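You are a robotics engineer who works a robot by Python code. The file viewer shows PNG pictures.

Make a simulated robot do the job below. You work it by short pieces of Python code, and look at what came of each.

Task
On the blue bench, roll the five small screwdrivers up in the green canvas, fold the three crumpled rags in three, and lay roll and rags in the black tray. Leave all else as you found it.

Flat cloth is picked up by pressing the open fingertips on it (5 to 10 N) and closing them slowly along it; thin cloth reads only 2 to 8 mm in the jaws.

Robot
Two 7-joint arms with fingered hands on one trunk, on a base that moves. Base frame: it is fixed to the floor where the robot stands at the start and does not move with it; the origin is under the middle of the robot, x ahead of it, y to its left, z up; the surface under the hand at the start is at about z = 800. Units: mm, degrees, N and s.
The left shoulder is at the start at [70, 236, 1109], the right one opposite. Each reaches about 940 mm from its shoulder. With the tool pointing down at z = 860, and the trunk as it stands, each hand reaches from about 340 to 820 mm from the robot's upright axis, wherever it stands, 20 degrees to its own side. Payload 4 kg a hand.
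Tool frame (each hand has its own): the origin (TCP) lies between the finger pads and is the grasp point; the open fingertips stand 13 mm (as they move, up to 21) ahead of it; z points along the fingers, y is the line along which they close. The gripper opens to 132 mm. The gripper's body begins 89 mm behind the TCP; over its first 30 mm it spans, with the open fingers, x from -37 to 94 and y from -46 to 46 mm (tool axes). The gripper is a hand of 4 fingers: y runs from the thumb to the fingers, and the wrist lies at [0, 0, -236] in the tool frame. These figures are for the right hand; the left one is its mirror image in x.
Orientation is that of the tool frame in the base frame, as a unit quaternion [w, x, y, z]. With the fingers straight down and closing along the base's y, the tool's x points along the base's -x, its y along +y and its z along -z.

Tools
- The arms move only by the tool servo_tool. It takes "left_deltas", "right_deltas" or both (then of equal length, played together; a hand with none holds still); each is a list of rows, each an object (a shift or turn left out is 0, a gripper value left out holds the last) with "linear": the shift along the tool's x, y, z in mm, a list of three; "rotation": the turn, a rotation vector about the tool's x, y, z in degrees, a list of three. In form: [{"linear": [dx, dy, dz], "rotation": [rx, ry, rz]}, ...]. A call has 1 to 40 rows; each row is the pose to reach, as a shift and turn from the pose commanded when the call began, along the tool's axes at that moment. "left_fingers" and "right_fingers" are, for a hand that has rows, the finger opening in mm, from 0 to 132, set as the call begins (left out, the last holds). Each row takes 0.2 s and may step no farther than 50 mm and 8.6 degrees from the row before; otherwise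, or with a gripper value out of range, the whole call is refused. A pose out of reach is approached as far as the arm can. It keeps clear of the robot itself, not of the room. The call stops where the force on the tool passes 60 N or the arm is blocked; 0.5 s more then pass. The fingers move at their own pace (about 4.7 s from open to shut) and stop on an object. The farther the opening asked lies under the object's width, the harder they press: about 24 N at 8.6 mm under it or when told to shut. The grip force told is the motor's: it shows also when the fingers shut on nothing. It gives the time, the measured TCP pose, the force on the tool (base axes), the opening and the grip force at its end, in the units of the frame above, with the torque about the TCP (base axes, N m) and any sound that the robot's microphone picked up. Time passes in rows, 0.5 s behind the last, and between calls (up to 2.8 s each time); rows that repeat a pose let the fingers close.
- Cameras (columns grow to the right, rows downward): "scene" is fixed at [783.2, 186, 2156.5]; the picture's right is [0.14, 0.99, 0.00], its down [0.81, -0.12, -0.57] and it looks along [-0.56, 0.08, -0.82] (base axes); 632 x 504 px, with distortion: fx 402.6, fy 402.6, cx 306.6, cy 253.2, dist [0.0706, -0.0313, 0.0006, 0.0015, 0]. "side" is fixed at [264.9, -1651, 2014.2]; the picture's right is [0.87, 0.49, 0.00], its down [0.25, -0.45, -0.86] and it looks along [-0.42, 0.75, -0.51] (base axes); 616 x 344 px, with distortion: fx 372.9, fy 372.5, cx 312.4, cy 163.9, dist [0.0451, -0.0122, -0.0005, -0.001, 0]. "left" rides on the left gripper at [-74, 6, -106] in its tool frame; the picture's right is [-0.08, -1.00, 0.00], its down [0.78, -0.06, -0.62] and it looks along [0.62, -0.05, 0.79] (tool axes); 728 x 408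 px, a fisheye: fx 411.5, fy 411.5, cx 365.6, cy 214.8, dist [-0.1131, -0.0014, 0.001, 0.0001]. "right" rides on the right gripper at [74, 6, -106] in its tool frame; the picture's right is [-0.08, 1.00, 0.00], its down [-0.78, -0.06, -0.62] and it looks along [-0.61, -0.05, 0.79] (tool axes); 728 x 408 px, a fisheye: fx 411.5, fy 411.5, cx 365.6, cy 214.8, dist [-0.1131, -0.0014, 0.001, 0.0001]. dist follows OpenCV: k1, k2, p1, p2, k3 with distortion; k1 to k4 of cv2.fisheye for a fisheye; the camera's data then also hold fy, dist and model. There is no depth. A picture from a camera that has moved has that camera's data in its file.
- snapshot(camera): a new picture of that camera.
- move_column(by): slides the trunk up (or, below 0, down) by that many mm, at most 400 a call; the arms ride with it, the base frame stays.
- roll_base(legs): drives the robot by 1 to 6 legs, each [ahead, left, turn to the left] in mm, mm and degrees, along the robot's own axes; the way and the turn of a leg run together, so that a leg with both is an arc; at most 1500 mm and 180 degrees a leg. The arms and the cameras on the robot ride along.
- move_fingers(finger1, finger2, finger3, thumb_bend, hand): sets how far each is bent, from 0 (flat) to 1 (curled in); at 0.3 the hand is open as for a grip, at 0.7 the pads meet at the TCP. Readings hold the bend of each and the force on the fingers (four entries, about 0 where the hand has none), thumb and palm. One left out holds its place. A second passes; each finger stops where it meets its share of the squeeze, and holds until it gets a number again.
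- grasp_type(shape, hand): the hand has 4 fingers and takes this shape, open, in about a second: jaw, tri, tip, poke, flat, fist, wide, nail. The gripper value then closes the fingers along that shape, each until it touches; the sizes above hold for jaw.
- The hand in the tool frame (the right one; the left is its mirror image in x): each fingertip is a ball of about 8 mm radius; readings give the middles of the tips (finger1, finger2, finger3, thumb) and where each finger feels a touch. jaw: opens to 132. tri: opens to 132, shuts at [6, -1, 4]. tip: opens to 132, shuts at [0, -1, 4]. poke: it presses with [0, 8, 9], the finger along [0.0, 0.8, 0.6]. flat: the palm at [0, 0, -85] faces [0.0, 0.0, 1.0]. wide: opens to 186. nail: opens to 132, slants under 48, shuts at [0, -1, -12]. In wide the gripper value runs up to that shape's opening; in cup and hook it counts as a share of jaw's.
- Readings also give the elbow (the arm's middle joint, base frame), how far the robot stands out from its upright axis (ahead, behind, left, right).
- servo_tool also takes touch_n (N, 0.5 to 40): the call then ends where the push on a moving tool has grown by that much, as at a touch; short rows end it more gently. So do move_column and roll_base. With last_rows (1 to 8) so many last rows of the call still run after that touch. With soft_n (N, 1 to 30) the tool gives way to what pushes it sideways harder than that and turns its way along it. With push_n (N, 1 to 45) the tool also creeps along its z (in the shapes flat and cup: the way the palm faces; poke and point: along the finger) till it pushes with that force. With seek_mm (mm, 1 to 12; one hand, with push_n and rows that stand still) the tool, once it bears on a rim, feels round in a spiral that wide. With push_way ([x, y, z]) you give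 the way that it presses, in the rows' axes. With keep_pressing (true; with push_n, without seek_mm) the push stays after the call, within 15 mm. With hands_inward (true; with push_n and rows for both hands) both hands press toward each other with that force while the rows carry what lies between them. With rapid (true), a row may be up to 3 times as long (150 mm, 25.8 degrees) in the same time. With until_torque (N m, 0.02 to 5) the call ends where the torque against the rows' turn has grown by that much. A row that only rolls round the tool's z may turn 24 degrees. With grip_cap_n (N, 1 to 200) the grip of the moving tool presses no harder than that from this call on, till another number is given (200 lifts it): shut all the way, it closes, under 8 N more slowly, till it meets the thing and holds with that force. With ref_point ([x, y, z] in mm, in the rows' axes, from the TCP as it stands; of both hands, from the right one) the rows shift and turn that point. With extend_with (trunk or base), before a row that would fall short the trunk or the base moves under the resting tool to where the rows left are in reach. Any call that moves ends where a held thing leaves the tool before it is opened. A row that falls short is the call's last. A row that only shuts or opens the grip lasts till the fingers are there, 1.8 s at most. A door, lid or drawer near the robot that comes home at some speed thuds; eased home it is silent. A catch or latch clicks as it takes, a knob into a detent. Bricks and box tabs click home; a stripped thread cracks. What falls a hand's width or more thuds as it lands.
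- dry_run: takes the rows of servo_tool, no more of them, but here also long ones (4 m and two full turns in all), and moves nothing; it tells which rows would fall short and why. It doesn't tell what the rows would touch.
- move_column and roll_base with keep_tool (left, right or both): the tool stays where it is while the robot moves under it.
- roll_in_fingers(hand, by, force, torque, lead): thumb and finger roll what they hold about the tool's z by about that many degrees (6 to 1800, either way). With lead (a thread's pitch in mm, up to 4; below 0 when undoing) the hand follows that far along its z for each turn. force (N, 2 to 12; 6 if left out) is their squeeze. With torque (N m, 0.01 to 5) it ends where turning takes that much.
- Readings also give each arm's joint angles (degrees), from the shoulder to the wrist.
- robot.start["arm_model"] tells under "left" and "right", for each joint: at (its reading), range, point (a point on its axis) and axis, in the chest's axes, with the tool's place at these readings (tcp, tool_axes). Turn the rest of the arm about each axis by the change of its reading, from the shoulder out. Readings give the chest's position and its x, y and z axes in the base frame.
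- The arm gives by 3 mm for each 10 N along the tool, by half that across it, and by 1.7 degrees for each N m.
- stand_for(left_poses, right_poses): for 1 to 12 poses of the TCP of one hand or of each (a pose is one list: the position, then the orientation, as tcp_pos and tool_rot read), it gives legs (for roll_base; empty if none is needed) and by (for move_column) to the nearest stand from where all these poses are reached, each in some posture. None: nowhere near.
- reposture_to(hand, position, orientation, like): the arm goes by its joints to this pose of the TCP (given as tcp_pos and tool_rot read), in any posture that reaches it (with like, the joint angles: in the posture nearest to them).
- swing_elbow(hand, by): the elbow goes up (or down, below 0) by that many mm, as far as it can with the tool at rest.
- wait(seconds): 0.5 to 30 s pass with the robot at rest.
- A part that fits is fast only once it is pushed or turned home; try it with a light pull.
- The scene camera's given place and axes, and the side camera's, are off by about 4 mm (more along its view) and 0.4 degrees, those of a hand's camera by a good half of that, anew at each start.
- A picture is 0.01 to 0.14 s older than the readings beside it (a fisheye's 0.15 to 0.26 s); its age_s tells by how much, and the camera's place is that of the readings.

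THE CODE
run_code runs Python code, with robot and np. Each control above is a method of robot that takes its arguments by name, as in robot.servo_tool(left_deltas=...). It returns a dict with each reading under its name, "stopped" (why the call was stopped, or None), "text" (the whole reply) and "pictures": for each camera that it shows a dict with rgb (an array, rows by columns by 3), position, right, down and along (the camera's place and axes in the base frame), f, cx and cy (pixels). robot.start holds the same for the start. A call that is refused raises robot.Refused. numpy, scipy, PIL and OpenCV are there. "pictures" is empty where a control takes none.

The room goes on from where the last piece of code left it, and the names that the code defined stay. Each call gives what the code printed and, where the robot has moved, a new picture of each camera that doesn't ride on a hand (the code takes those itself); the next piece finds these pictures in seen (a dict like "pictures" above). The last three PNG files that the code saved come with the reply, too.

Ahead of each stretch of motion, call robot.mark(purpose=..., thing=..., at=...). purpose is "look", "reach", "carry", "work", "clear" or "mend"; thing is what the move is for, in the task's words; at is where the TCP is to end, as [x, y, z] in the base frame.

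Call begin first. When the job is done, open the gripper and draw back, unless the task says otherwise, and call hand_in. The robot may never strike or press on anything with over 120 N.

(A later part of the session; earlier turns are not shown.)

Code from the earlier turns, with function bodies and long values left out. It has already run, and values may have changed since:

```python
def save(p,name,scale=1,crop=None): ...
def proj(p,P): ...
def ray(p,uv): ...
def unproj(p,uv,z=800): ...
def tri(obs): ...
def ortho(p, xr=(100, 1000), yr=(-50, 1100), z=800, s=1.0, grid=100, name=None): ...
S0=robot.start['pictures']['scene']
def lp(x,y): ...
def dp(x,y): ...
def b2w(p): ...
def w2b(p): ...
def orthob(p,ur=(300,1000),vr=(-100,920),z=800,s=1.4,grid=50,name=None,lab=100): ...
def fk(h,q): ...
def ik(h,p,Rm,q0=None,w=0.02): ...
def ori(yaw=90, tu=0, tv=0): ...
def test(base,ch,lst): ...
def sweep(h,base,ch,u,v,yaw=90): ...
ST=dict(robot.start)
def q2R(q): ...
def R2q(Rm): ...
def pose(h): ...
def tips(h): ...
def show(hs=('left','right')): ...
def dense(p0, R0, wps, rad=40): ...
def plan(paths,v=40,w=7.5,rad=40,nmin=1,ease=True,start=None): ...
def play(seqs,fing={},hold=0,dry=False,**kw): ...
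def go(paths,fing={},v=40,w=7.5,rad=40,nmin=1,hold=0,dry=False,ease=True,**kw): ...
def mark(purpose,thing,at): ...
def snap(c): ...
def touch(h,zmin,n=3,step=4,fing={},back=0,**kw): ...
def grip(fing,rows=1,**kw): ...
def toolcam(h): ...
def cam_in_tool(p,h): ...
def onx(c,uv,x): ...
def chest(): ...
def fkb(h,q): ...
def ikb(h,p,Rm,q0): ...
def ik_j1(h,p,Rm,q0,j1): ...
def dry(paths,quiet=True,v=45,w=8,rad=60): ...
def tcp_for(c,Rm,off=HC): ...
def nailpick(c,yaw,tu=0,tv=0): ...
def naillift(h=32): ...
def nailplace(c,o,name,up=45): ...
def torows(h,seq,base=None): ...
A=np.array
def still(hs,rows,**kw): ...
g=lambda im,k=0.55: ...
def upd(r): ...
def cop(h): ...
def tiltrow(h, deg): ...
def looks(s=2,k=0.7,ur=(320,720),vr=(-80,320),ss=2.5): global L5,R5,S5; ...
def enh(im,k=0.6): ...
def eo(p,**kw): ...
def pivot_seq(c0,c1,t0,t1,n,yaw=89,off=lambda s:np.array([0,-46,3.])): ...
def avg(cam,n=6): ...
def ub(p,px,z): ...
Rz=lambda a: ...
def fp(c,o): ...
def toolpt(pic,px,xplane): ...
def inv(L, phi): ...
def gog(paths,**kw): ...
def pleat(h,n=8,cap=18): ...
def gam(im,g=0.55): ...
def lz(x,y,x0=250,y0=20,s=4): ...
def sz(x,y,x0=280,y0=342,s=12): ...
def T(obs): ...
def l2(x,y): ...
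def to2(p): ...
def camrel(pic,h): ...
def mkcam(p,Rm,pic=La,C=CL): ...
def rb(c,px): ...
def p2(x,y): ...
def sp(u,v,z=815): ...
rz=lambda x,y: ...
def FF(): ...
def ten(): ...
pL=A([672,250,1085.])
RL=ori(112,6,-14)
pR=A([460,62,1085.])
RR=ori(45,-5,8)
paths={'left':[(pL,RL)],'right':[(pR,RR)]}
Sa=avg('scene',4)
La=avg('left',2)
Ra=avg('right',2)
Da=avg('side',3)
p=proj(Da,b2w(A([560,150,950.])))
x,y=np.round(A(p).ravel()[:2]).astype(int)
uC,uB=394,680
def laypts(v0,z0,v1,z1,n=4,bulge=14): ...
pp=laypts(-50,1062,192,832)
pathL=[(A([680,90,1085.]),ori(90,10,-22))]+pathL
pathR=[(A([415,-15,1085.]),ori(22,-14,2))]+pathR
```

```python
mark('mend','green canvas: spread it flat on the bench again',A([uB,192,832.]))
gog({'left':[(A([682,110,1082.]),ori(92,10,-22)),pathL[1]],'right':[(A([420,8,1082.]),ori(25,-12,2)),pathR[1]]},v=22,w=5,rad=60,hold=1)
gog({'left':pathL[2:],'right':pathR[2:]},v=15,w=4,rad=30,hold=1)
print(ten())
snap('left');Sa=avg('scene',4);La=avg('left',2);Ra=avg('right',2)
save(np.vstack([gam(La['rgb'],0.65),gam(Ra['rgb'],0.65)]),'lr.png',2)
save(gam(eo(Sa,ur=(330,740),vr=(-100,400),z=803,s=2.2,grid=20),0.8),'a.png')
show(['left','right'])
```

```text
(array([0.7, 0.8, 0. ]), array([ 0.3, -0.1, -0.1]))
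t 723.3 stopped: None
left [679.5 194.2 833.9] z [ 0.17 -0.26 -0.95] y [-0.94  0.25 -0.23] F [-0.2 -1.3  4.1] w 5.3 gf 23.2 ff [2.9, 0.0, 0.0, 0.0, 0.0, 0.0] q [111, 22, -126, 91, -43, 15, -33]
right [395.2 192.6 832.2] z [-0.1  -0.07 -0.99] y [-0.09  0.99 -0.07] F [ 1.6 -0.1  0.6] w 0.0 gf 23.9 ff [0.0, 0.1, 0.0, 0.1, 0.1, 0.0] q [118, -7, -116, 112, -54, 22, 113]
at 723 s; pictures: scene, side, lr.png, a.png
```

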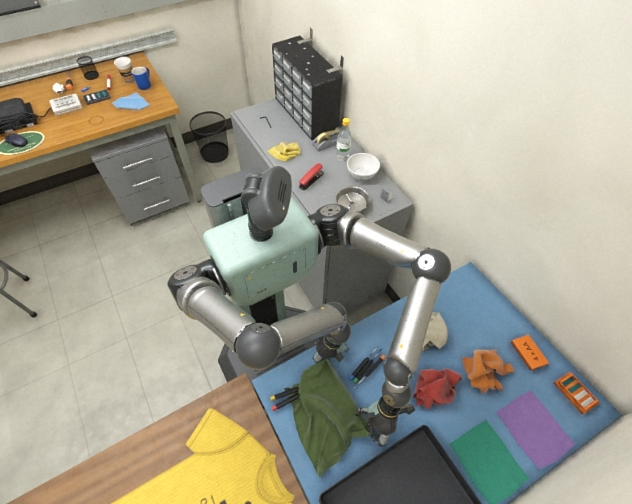

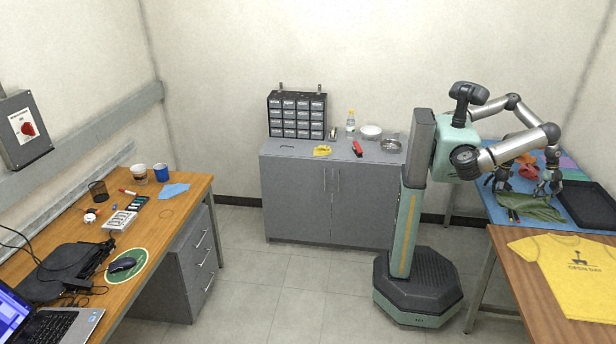

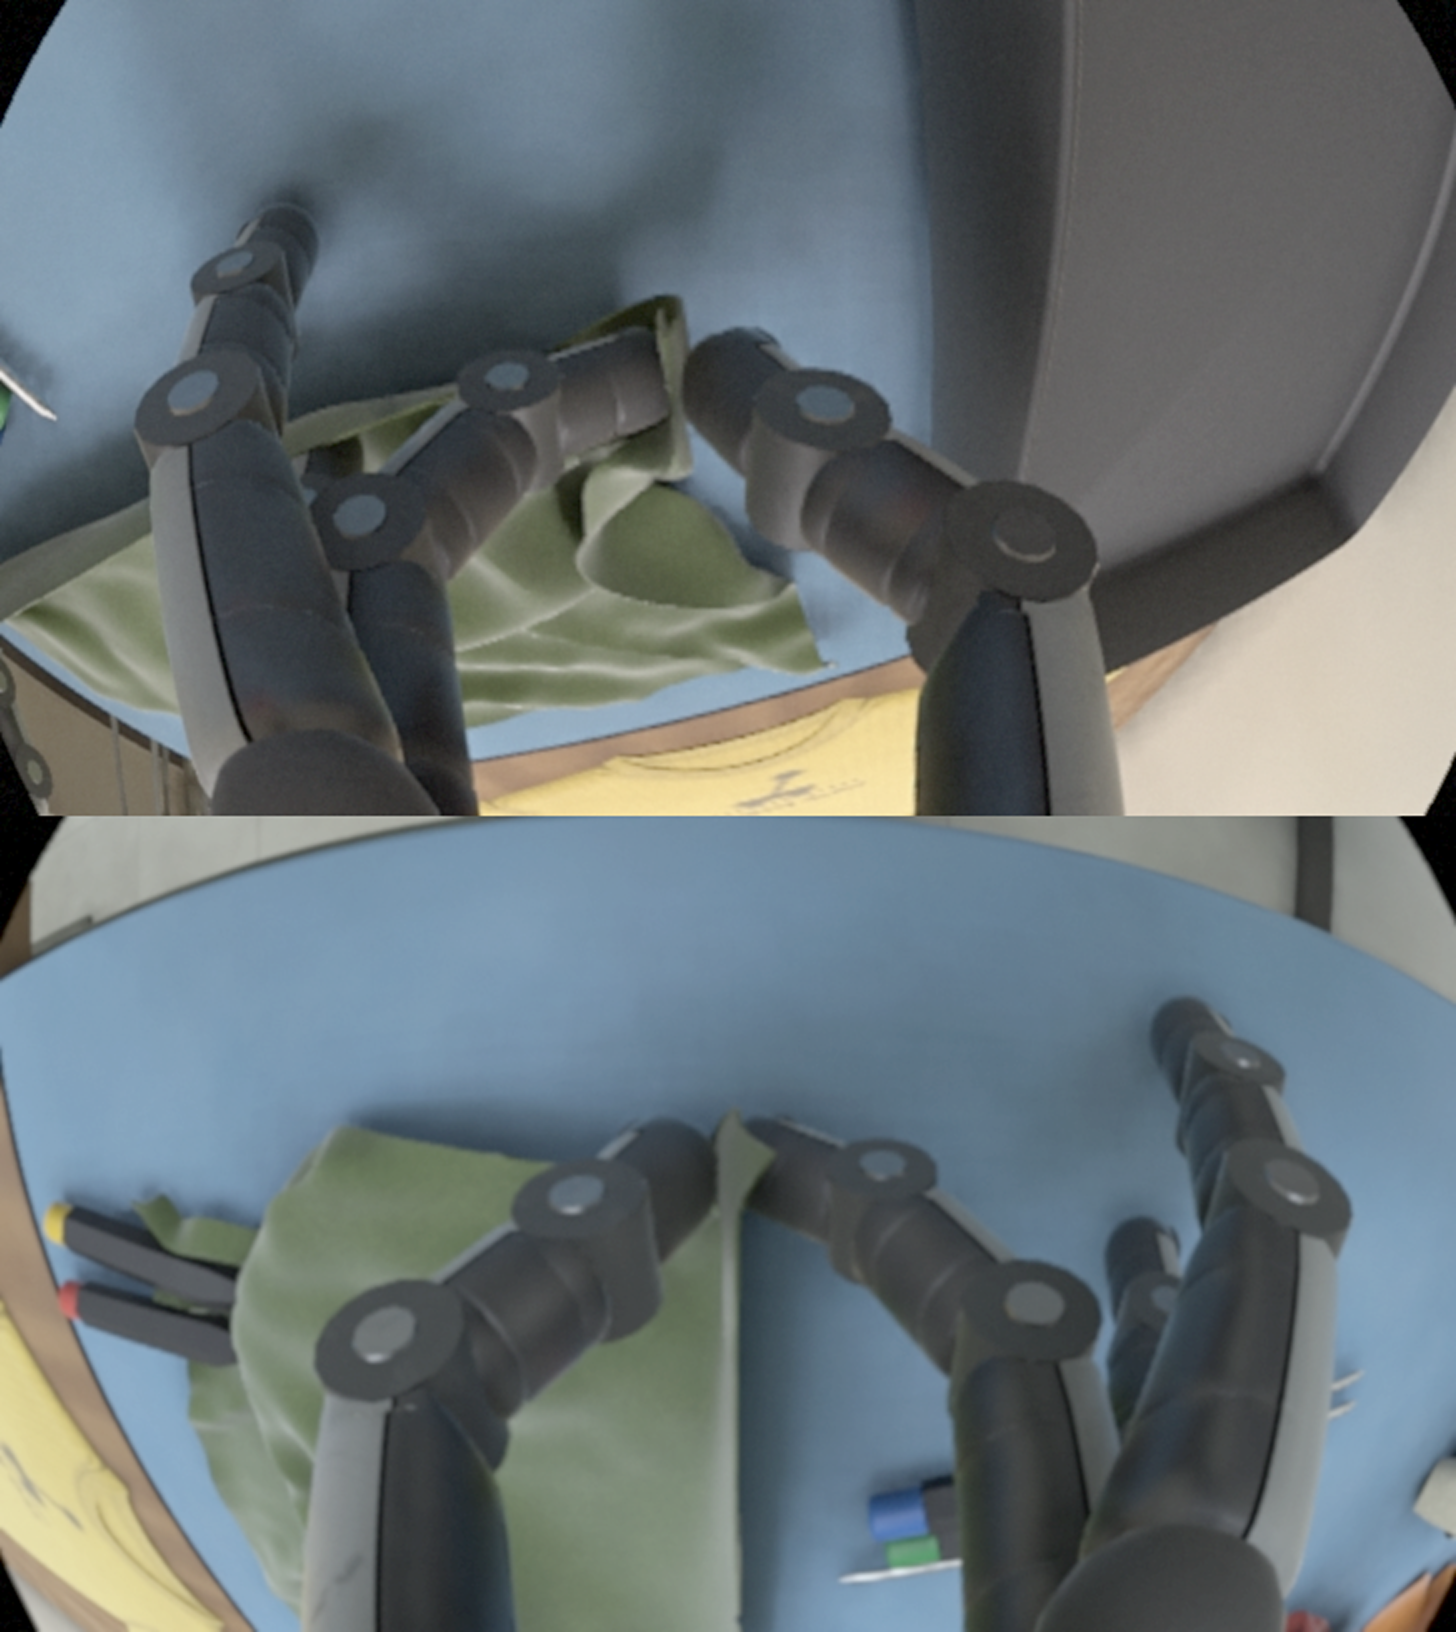

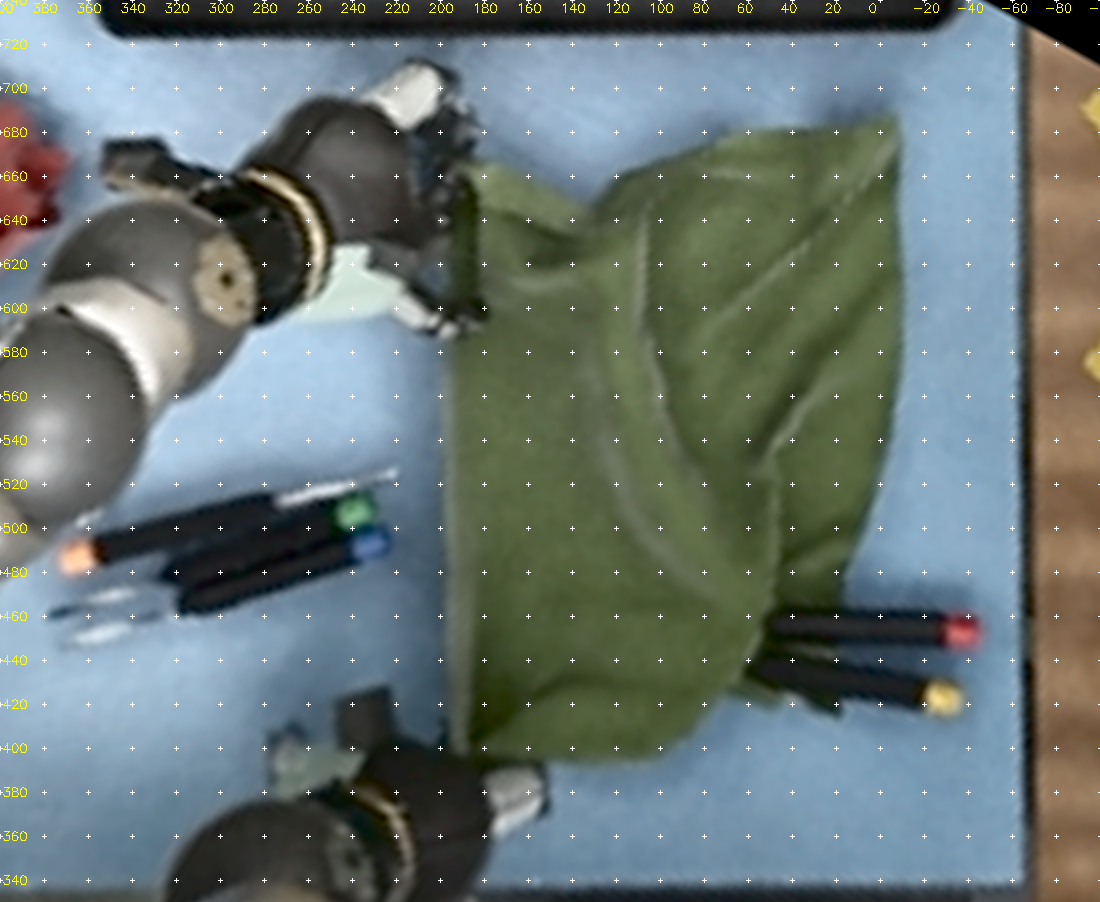

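```python
mark('mend','green canvas: lay its edge down and let go',A([680,204,824.]))
gog({'left':[(A([680,204,826.]),ori(74,0,-10))],'right':[(A([397,204,824.]),ori(5,-5,0))]},v=8,w=5)
grip({'left':30,'right':30},rows=1)
pR=A([428,-5,885.]); RR=ori(84,0,0); pL=A([520,190,900.]); RL=ori(90,0,-5)
mark('mend','yellow screwdriver: reach for its handle to pull it out',pR)
gog({'left':[(A([678,206,880.]),ori(76,0,-10)),(pL,RL)],'right':[(A([398,200,880.]),ori(10,-5,0)),(pR,RR)]},fing={'left':20},v=30,w=7.5,rad=30,hold=1)
snap('left');Sa=avg('scene',4);La=avg('left',3);Ra=avg('right',3)
save(np.vstack([gam(La['rgb'],0.65),gam(Ra['rgb'],0.65)]),'lr.png',2)
save(gam(eo(Sa,ur=(320,740),vr=(-220,400),z=803,s=2,grid=20),0.8),'a.png')
show(['left','right'])
import dis
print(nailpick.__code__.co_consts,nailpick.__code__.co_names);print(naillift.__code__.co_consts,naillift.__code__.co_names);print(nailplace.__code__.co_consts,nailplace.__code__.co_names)
```

```text
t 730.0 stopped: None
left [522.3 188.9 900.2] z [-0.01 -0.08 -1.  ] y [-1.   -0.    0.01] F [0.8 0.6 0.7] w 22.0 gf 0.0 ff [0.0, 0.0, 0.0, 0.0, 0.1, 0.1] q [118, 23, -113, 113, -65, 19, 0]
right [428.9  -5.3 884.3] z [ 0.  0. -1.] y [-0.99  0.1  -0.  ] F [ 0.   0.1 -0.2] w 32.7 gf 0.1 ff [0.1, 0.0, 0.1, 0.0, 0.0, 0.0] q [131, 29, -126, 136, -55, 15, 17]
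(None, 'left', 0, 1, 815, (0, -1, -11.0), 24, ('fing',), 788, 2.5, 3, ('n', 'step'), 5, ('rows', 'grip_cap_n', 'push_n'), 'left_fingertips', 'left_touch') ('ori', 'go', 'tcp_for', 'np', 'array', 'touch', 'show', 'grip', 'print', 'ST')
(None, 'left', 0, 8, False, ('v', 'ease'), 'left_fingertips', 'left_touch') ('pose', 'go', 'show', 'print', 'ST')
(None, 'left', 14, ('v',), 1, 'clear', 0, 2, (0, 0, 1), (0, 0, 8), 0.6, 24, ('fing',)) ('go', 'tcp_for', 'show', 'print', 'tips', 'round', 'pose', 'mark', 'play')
at 730 s; pictures: scene, side, lr.png, a.png
```

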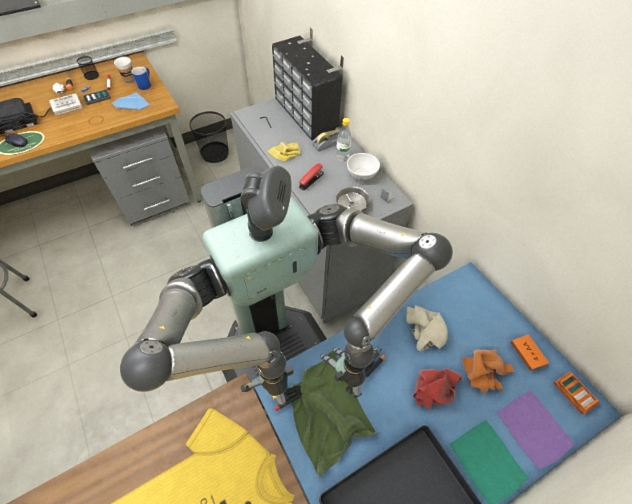

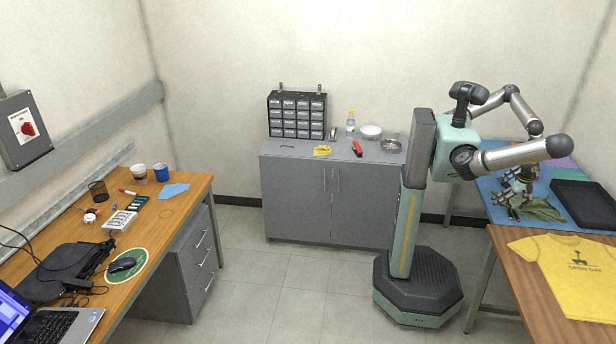

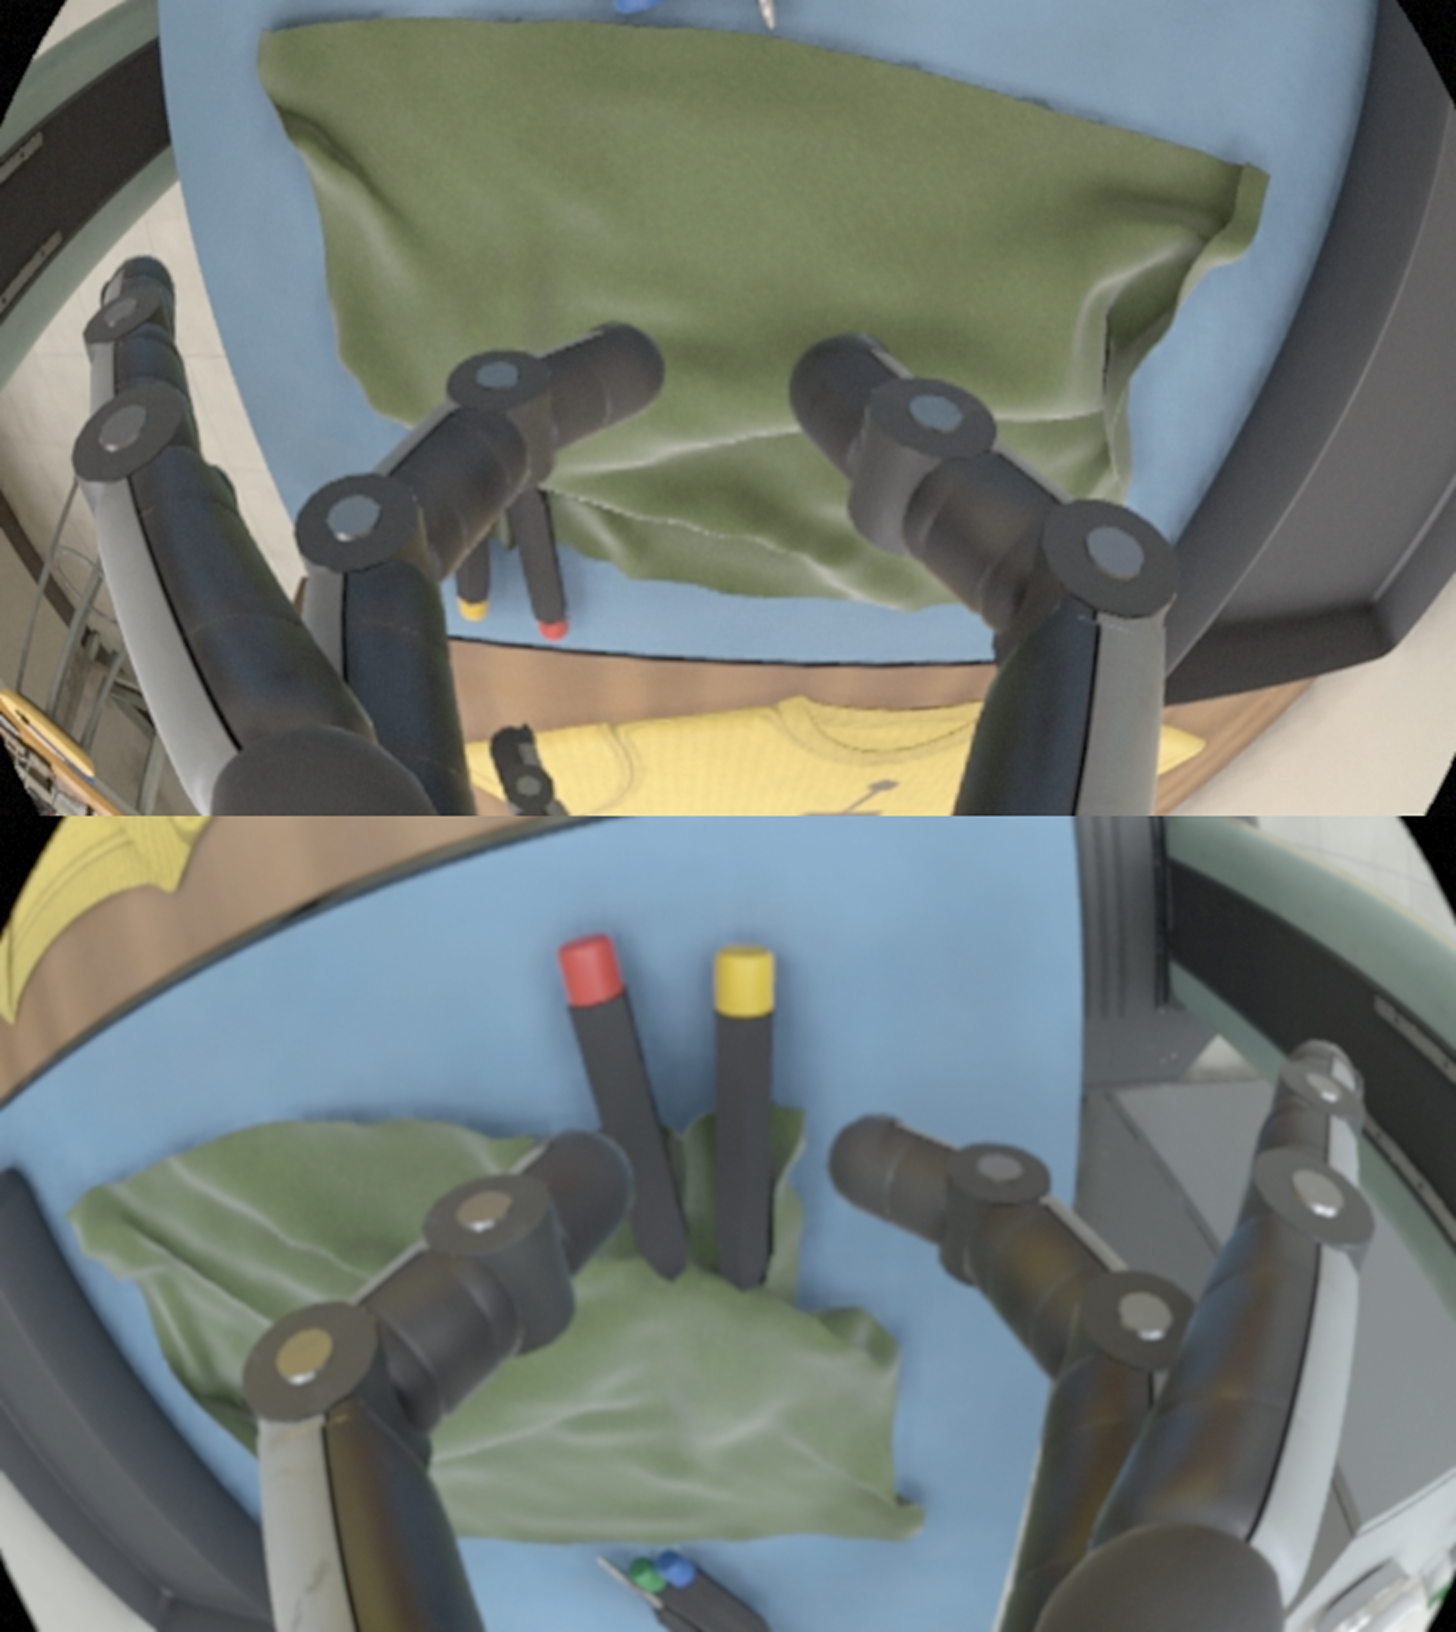

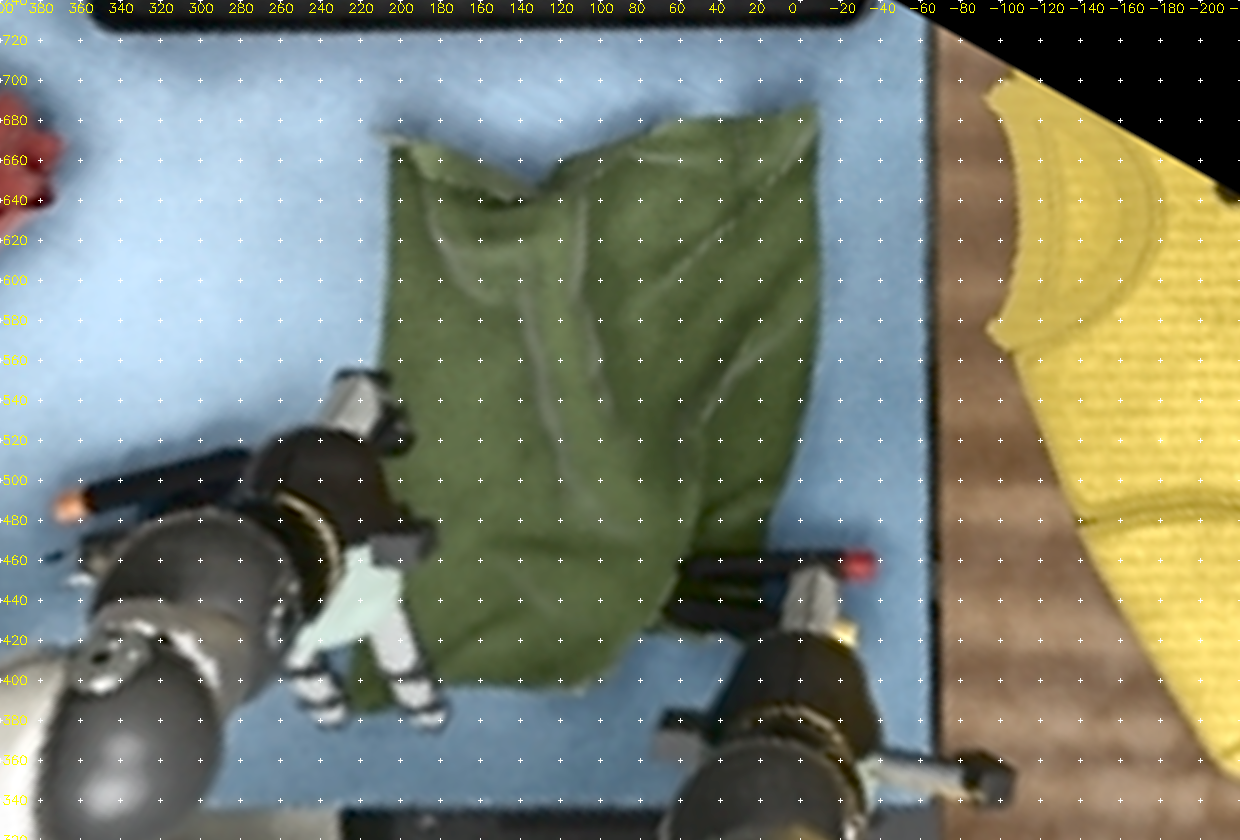

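```python
ye=ub(Ra,p2(745,952-816+0),810); yn=ub(Ra,p2(745,1275-816),815); re_=ub(Ra,p2(585,945-816),810); rn=ub(Ra,p2(672,1270-816),815)
print(np.round([ye,yn,re_,rn],1))
NO=A([0,-1,-11.])
def yawof(a,b):
    d=A(b)[:2]-A(a)[:2]; ang=np.degrees(np.arctan2(d[1],d[0])); return ang
def npick(h,c,o,w=22,z0=818):
    gog({h:[(tcp_for(A([c[0],c[1],z0+22.]),o,NO),o),(tcp_for(A([c[0],c[1],z0]),o,NO),o)]},fing={h:w},v=16,w=7,rad=10)
    touch(h,786,n=2.5,step=3)
    grip({h:0},rows=2,grip_cap_n=5,push_n=3)
    show([h]);print(np.round(tips(h),1))
yaw=yawof(ye,yn); c=ye+(yn-ye)/np.linalg.norm(yn-ye)*20; print(yaw,c)
mark('mend','green canvas: hold it down',A([446,184,814.]))
upd(robot.grasp_type(shape='nail',hand='right'))
o=ori(yaw,0,0)
gog({'left':[(A([446,184,850.]),ori(90,0,0)),(A([446,184,820.]),ori(90,0,0))],'right':[(tcp_for(A([c[0]-1.5,c[1],870.]),o,NO),o)]},fing={'left':20,'right':21},v=8,w=5,rad=15)
upd(robot.servo_tool(left_deltas=[{'linear':[0,0,0]}]*6,push_n=12,keep_pressing=True))
show(['left','right'])
snap('right');Ra=avg('right',3);La=avg('left',2)
save(np.vstack([gam(La['rgb'],0.65),gam(Ra['rgb'],0.65)]),'lr.png',2)
```

```text
[[422.4 -21.7 810. ]
 [438.2  67.9 815. ]
 [457.8 -31.1 810. ]
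 [457.7  62.5 815. ]]
79.99931623564045 [425.86796571  -2.03356156 811.0974575 ]
t 737.0 stopped: None
left [446.9 182.9 813.7] z [ 0.01 -0.   -1.  ] y [-1.   -0.01 -0.01] F [ 2.   0.8 11.1] w 19.8 gf 0.1 ff [0.1, 0.0, 0.1, 0.0, 0.0, 0.0] q [110, 16, -116, 124, -63, 4, 14]
right [422.9  -1.4 858.9] z [ 0.  0. -1.] y [-0.98  0.17  0.  ] F [ 0.2 -0.3  0.2] w 21.3 gf 0.0 ff [0.1, 0.0, 0.0, 0.0, 0.0, 0.0] q [127, 27, -127, 136, -54, 10, 22]
at 737 s; pictures: scene, side, lr.png
```

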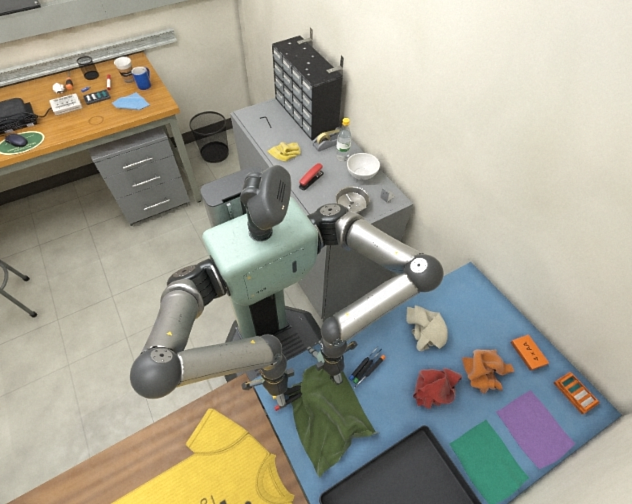

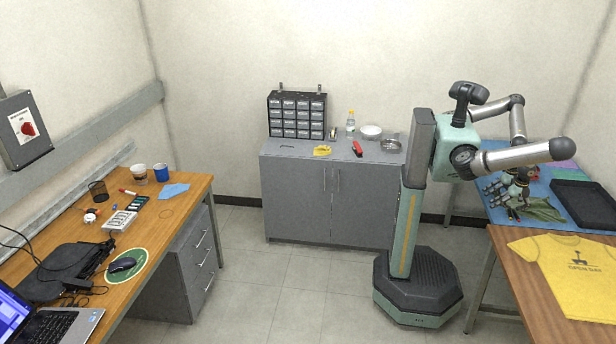

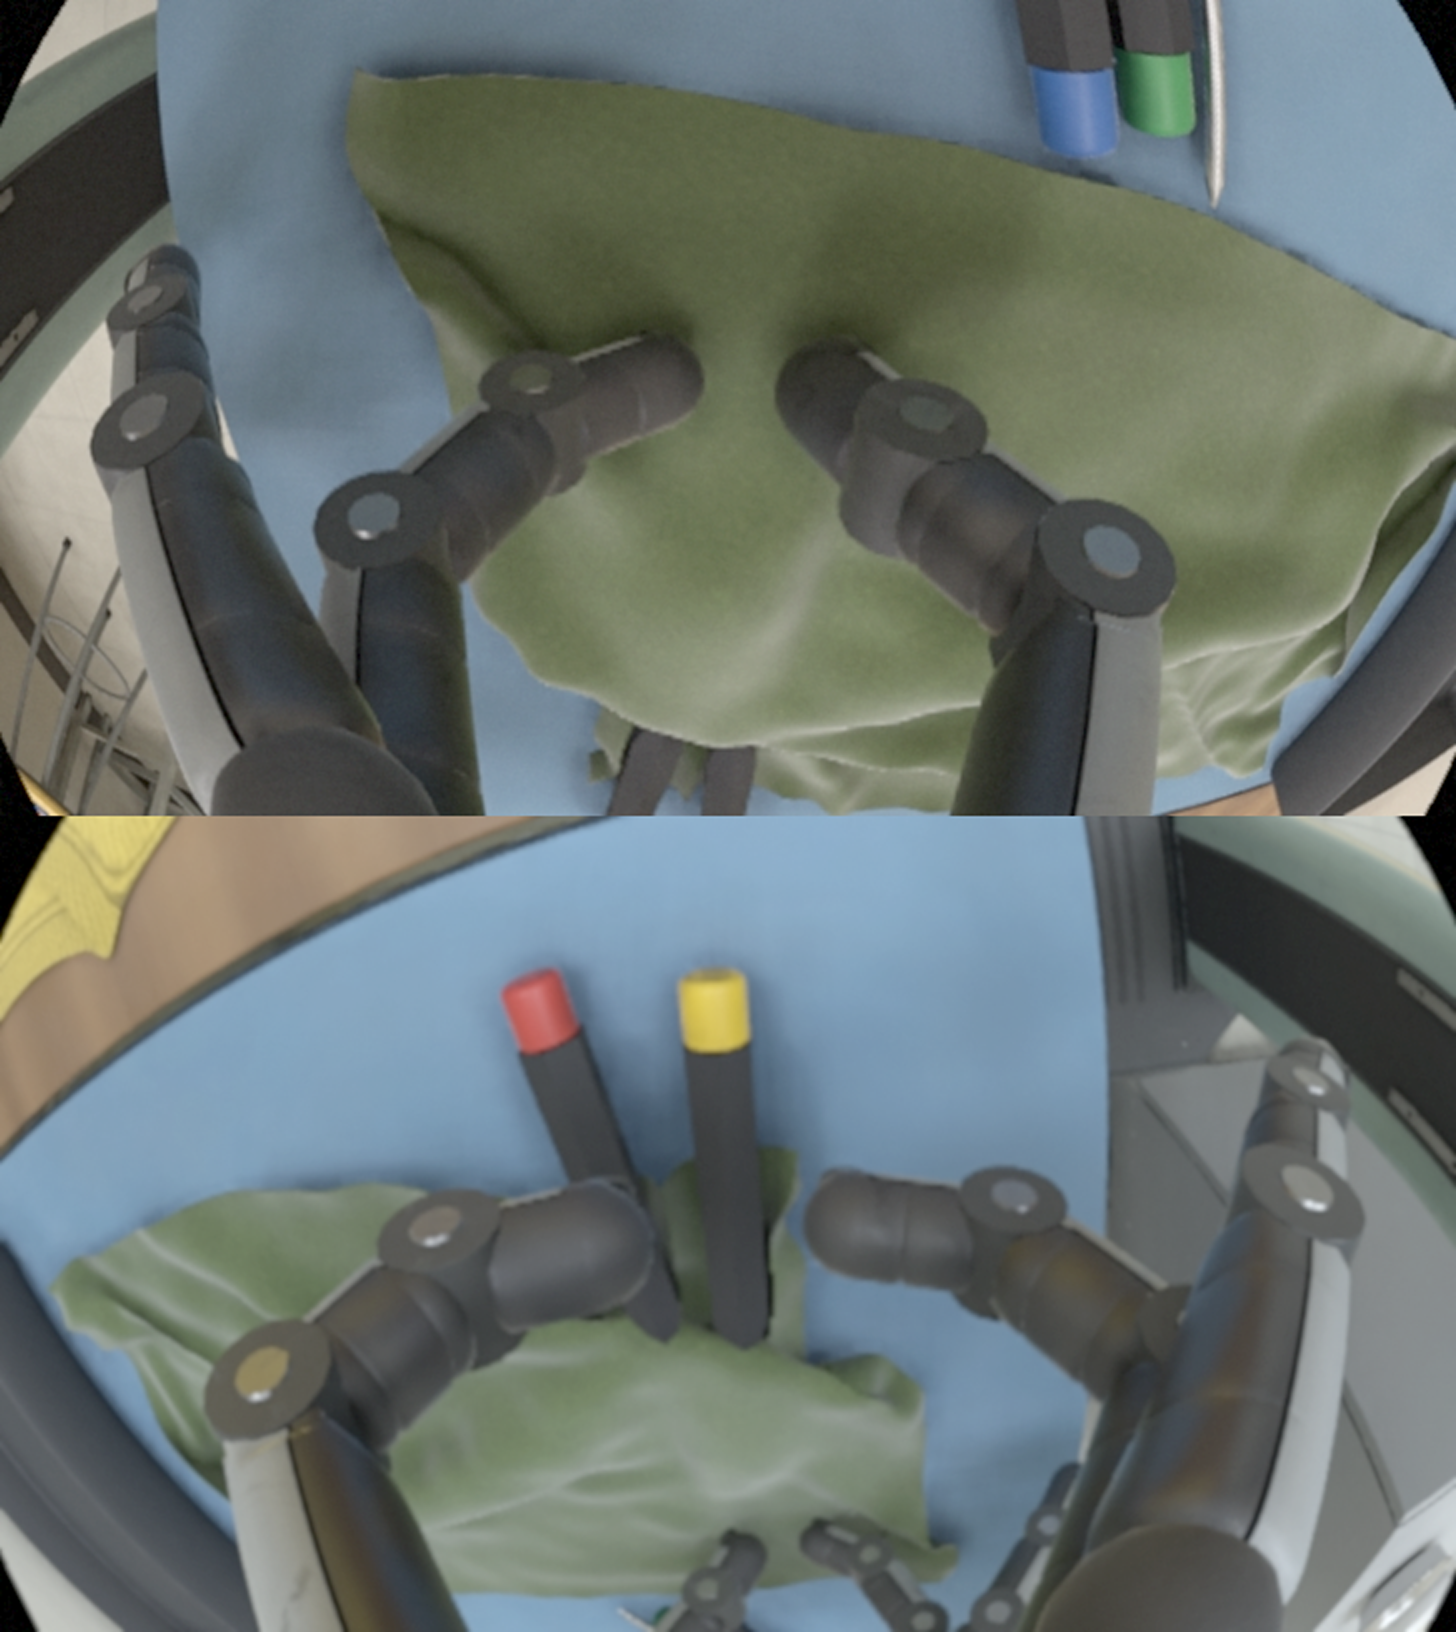

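```python
print(T([(Ra,p2(113,139)),(Sa,sp(572,-94,803))]))
print(T([(Ra,p2(113,139)),(S0 if False else Sa,sp(574,-93,803))]))
for px in [(300,105),(500,30),(100,240)]:
    print(px,[np.round(ub(Ra,p2(*px),z)).tolist() for z in (790,803,815)])
ye=ub(Ra,p2(713,975-816),811); yn=ub(Ra,p2(745,1330-816),815); re_=ub(Ra,p2(531,980-816),811); rn=ub(Ra,p2(665,1325-816),815)
print(np.round([ye,yn,re_,rn],1))
print(T([(Ra,p2(531,980-816)),(Sa,sp(458,-36,803))]))
save(gam(Ra['rgb'][0:140,0:300],0.7),'r.png',4)
```

```text
(array([572.5, -92.2, 804.2]), ([array([-0.7, -2.8]), array([ 0.6, -0.2])],))
(array([574.2, -91.8, 802.7]), ([array([-0.5, -1.9]), array([ 0.4, -0.2])],))
(300, 105) [[515.0, -65.0, 790.0], [507.0, -66.0, 803.0], [499.0, -66.0, 815.0]]
(500, 30) [[459.0, -61.0, 790.0], [455.0, -62.0, 803.0], [451.0, -62.0, 815.0]]
(100, 240) [[614.0, -65.0, 790.0], [598.0, -66.0, 803.0], [583.0, -66.0, 815.0]]
[[420.8 -22.7 811. ]
 [436.8  67.  815. ]
 [456.1 -32.3 811. ]
 [455.8  60.4 815. ]]
(array([458.2, -33.8, 807.1]), ([array([-3.6, -4.7]), array([ 0.6, -0.6])],))
at 737 s; pictures: r.png
```

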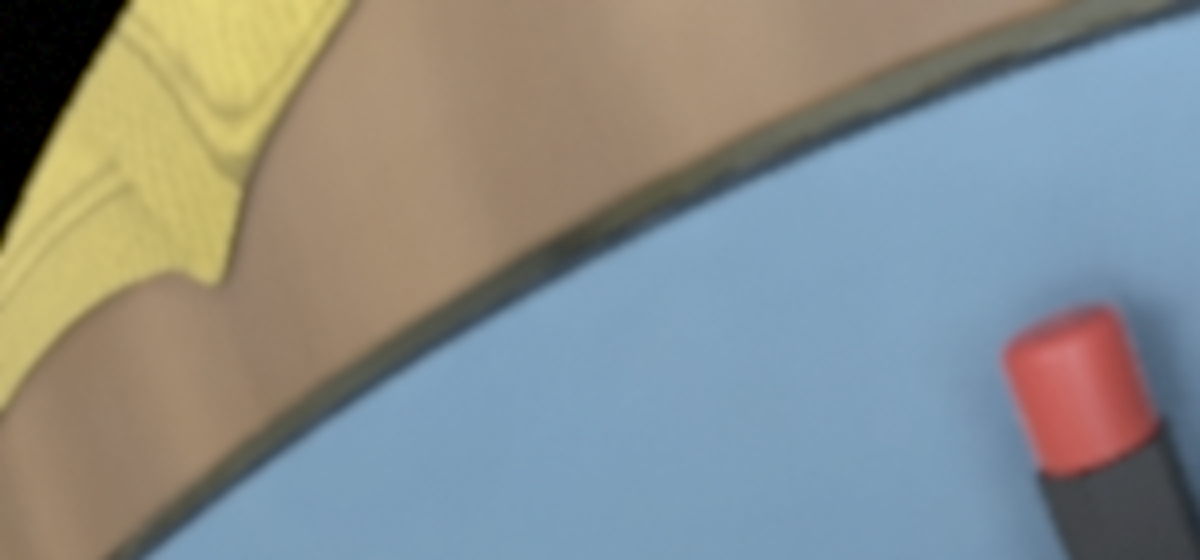

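```python
o=ori(85,0,0); c=A([440.8,2.])
mark('mend','yellow and red screwdrivers: pinch both handles',A([441,2,800.]))
gog({'right':[(tcp_for(A([c[0],c[1],850.]),o,NO),o),(tcp_for(A([c[0],c[1],828.]),o,NO),o)]},fing={'right':47},v=8,w=5,rad=10)
print(np.round(tips('right'),1))
touch('right',786,n=2.5,step=3)
show(['left','right']);print(np.round(tips('right'),1))
snap('right');Rb=avg('right',2)
save(gam(Rb['rgb'],0.65),'r.png',2)
```

```text
[[ 3.388e+02 -1.170e+01  8.258e+02]
 [ 4.096e+02  5.000e+00  8.279e+02]
 [ 3.423e+02  3.360e+01  8.258e+02]
 [ 4.735e+02 -5.000e-01  8.284e+02]]
STOP: stopped in row 8 (right hand): the force on the tool changed by as much as was asked; the commanded pose now lies on the row's line, as far along as the tool got
t 741.1 stopped: stopped in row 8 (right hand): the force on the tool changed by as much as was asked; the commanded pose now lies on the row's line, as far along as the tool got
left [447.  182.7 814.7] z [ 0.01 -0.   -1.  ] y [-1.   -0.01 -0.01] F [ 0.3  1.2 11.6] w 20.9 gf 0.1 ff [0.0, 0.0, 0.0, 0.0, 0.2, 0.0] q [110, 17, -116, 123, -63, 5, 14]
right [440.1   2.3 799.5] z [-0.01  0.   -1.  ] y [-1.    0.09  0.01] F [0.1 0.2 0.4] w 48.3 gf 0.0 ff [0.0, 0.2, 0.0, 0.1, 0.1, 0.0] q [116, 25, -129, 130, -55, 2, 13]
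[[335.7 -11.1 812.9]
 [410.    5.  811.1]
 [340.5  33.8 812.4]
 [474.   -1.8 812.1]]
at 741 s; pictures: scene, side, r.png
```

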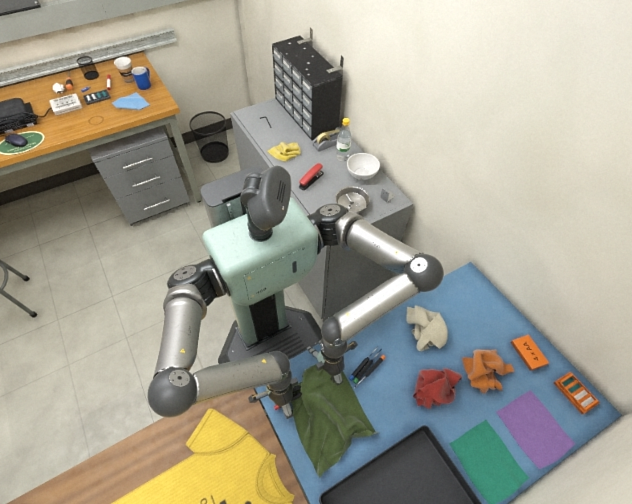

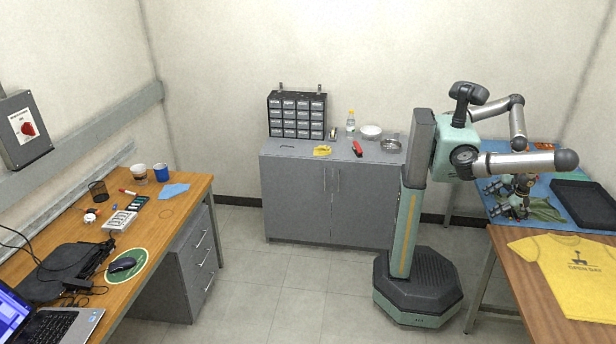

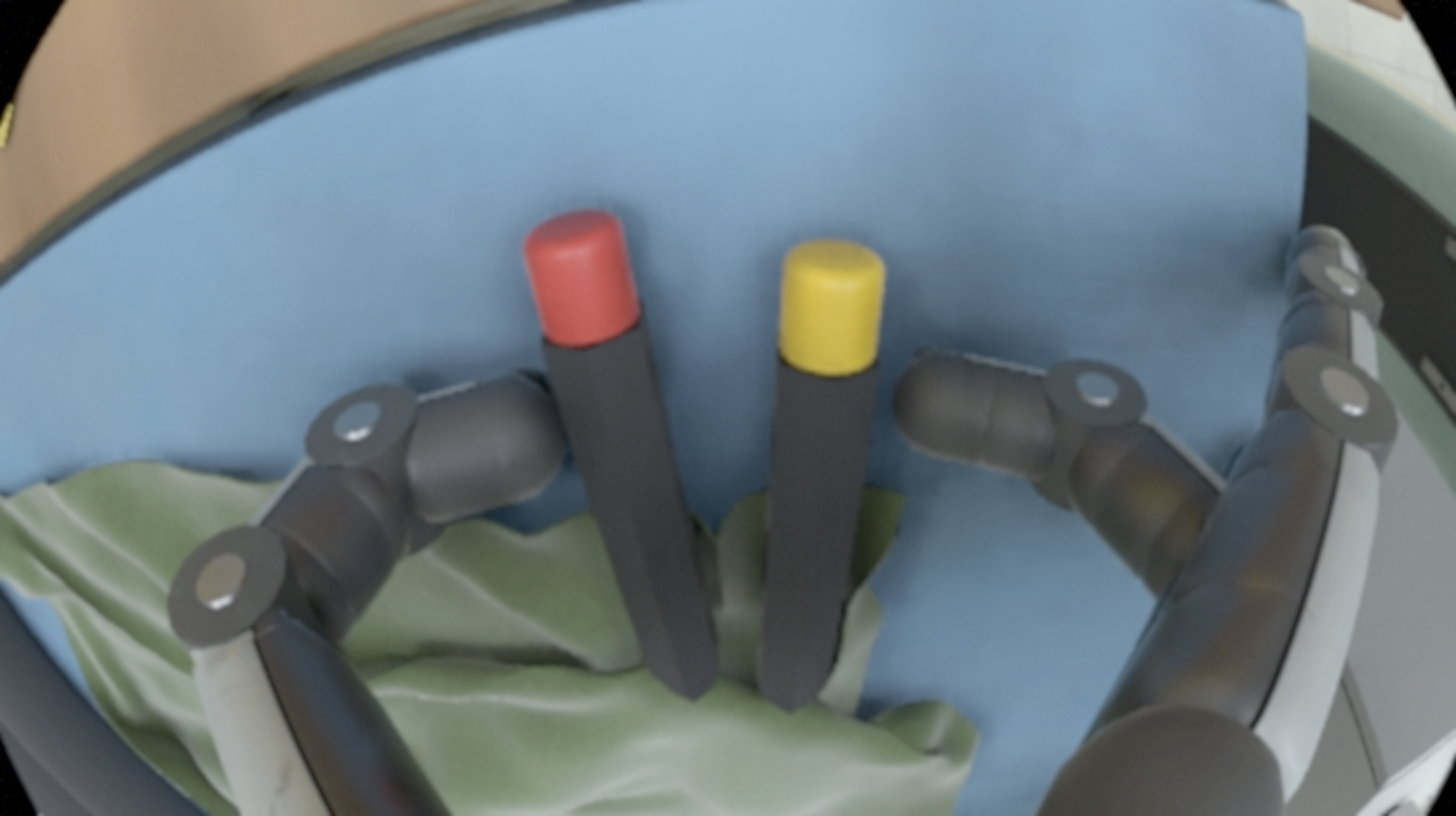

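```python
grip({'right':0},rows=3,grip_cap_n=10,push_n=2)
show(['right']);print(np.round(tips('right'),1))
snap('right');Rb=avg('right',1)
if ST['right_gripper_width']>18:
    p,Rm=pose('right'); dv=A([-0.087,-0.996,0])
    mark('mend','yellow and red screwdrivers: pull them out of the canvas',p+dv*100)
    gog({'right':[(p+dv*30+A([0,0,0.8]),o)]},v=4,w=3,hold=2)
    print(ten()); show(['left','right'])
snap('right');Ra=avg('right',2)
save(np.vstack([gam(Rb['rgb'],0.65),gam(Ra['rgb'],0.65)]),'r.png',2)
```

```text
t 747.1 stopped: None
right [438.5   2.5 807.9] z [-0.01  0.   -1.  ] y [-1.    0.09  0.01] F [-3.   0.7  3.9] w 20.5 gf 9.8 ff [2.3, 9.3, 2.3, 0.1, 9.2, 0.1] q [117, 26, -128, 130, -55, 4, 13]
[[ 3.516e+02 -1.310e+01  8.073e+02]
 [ 4.199e+02  4.100e+00  8.182e+02]
 [ 3.559e+02  3.310e+01  8.079e+02]
 [ 4.600e+02  6.000e-01  8.209e+02]]
(array([-1.7, -0.3, 12.3]), array([0.3, 4.8, 6.1]))
t 750.1 stopped: None
left [445.9 181.8 814.5] z [ 0.   -0.01 -1.  ] y [-1.   -0.01 -0.  ] F [-1.4 -0.3 10.9] w 20.1 gf 0.0 ff [0.1, 0.1, 0.0, 0.0, 0.0, 0.1] q [110, 16, -116, 123, -63, 5, 14]
right [437.6 -25.7 809.5] z [-0.01  0.01 -1.  ] y [-1.    0.1   0.01] F [0.2 4.7 6.2] w 20.5 gf 9.9 ff [3.2, 8.9, 3.4, 0.0, 9.2, 0.1] q [116, 32, -127, 132, -59, 3, 9]
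at 750 s; pictures: scene, side, r.png
```

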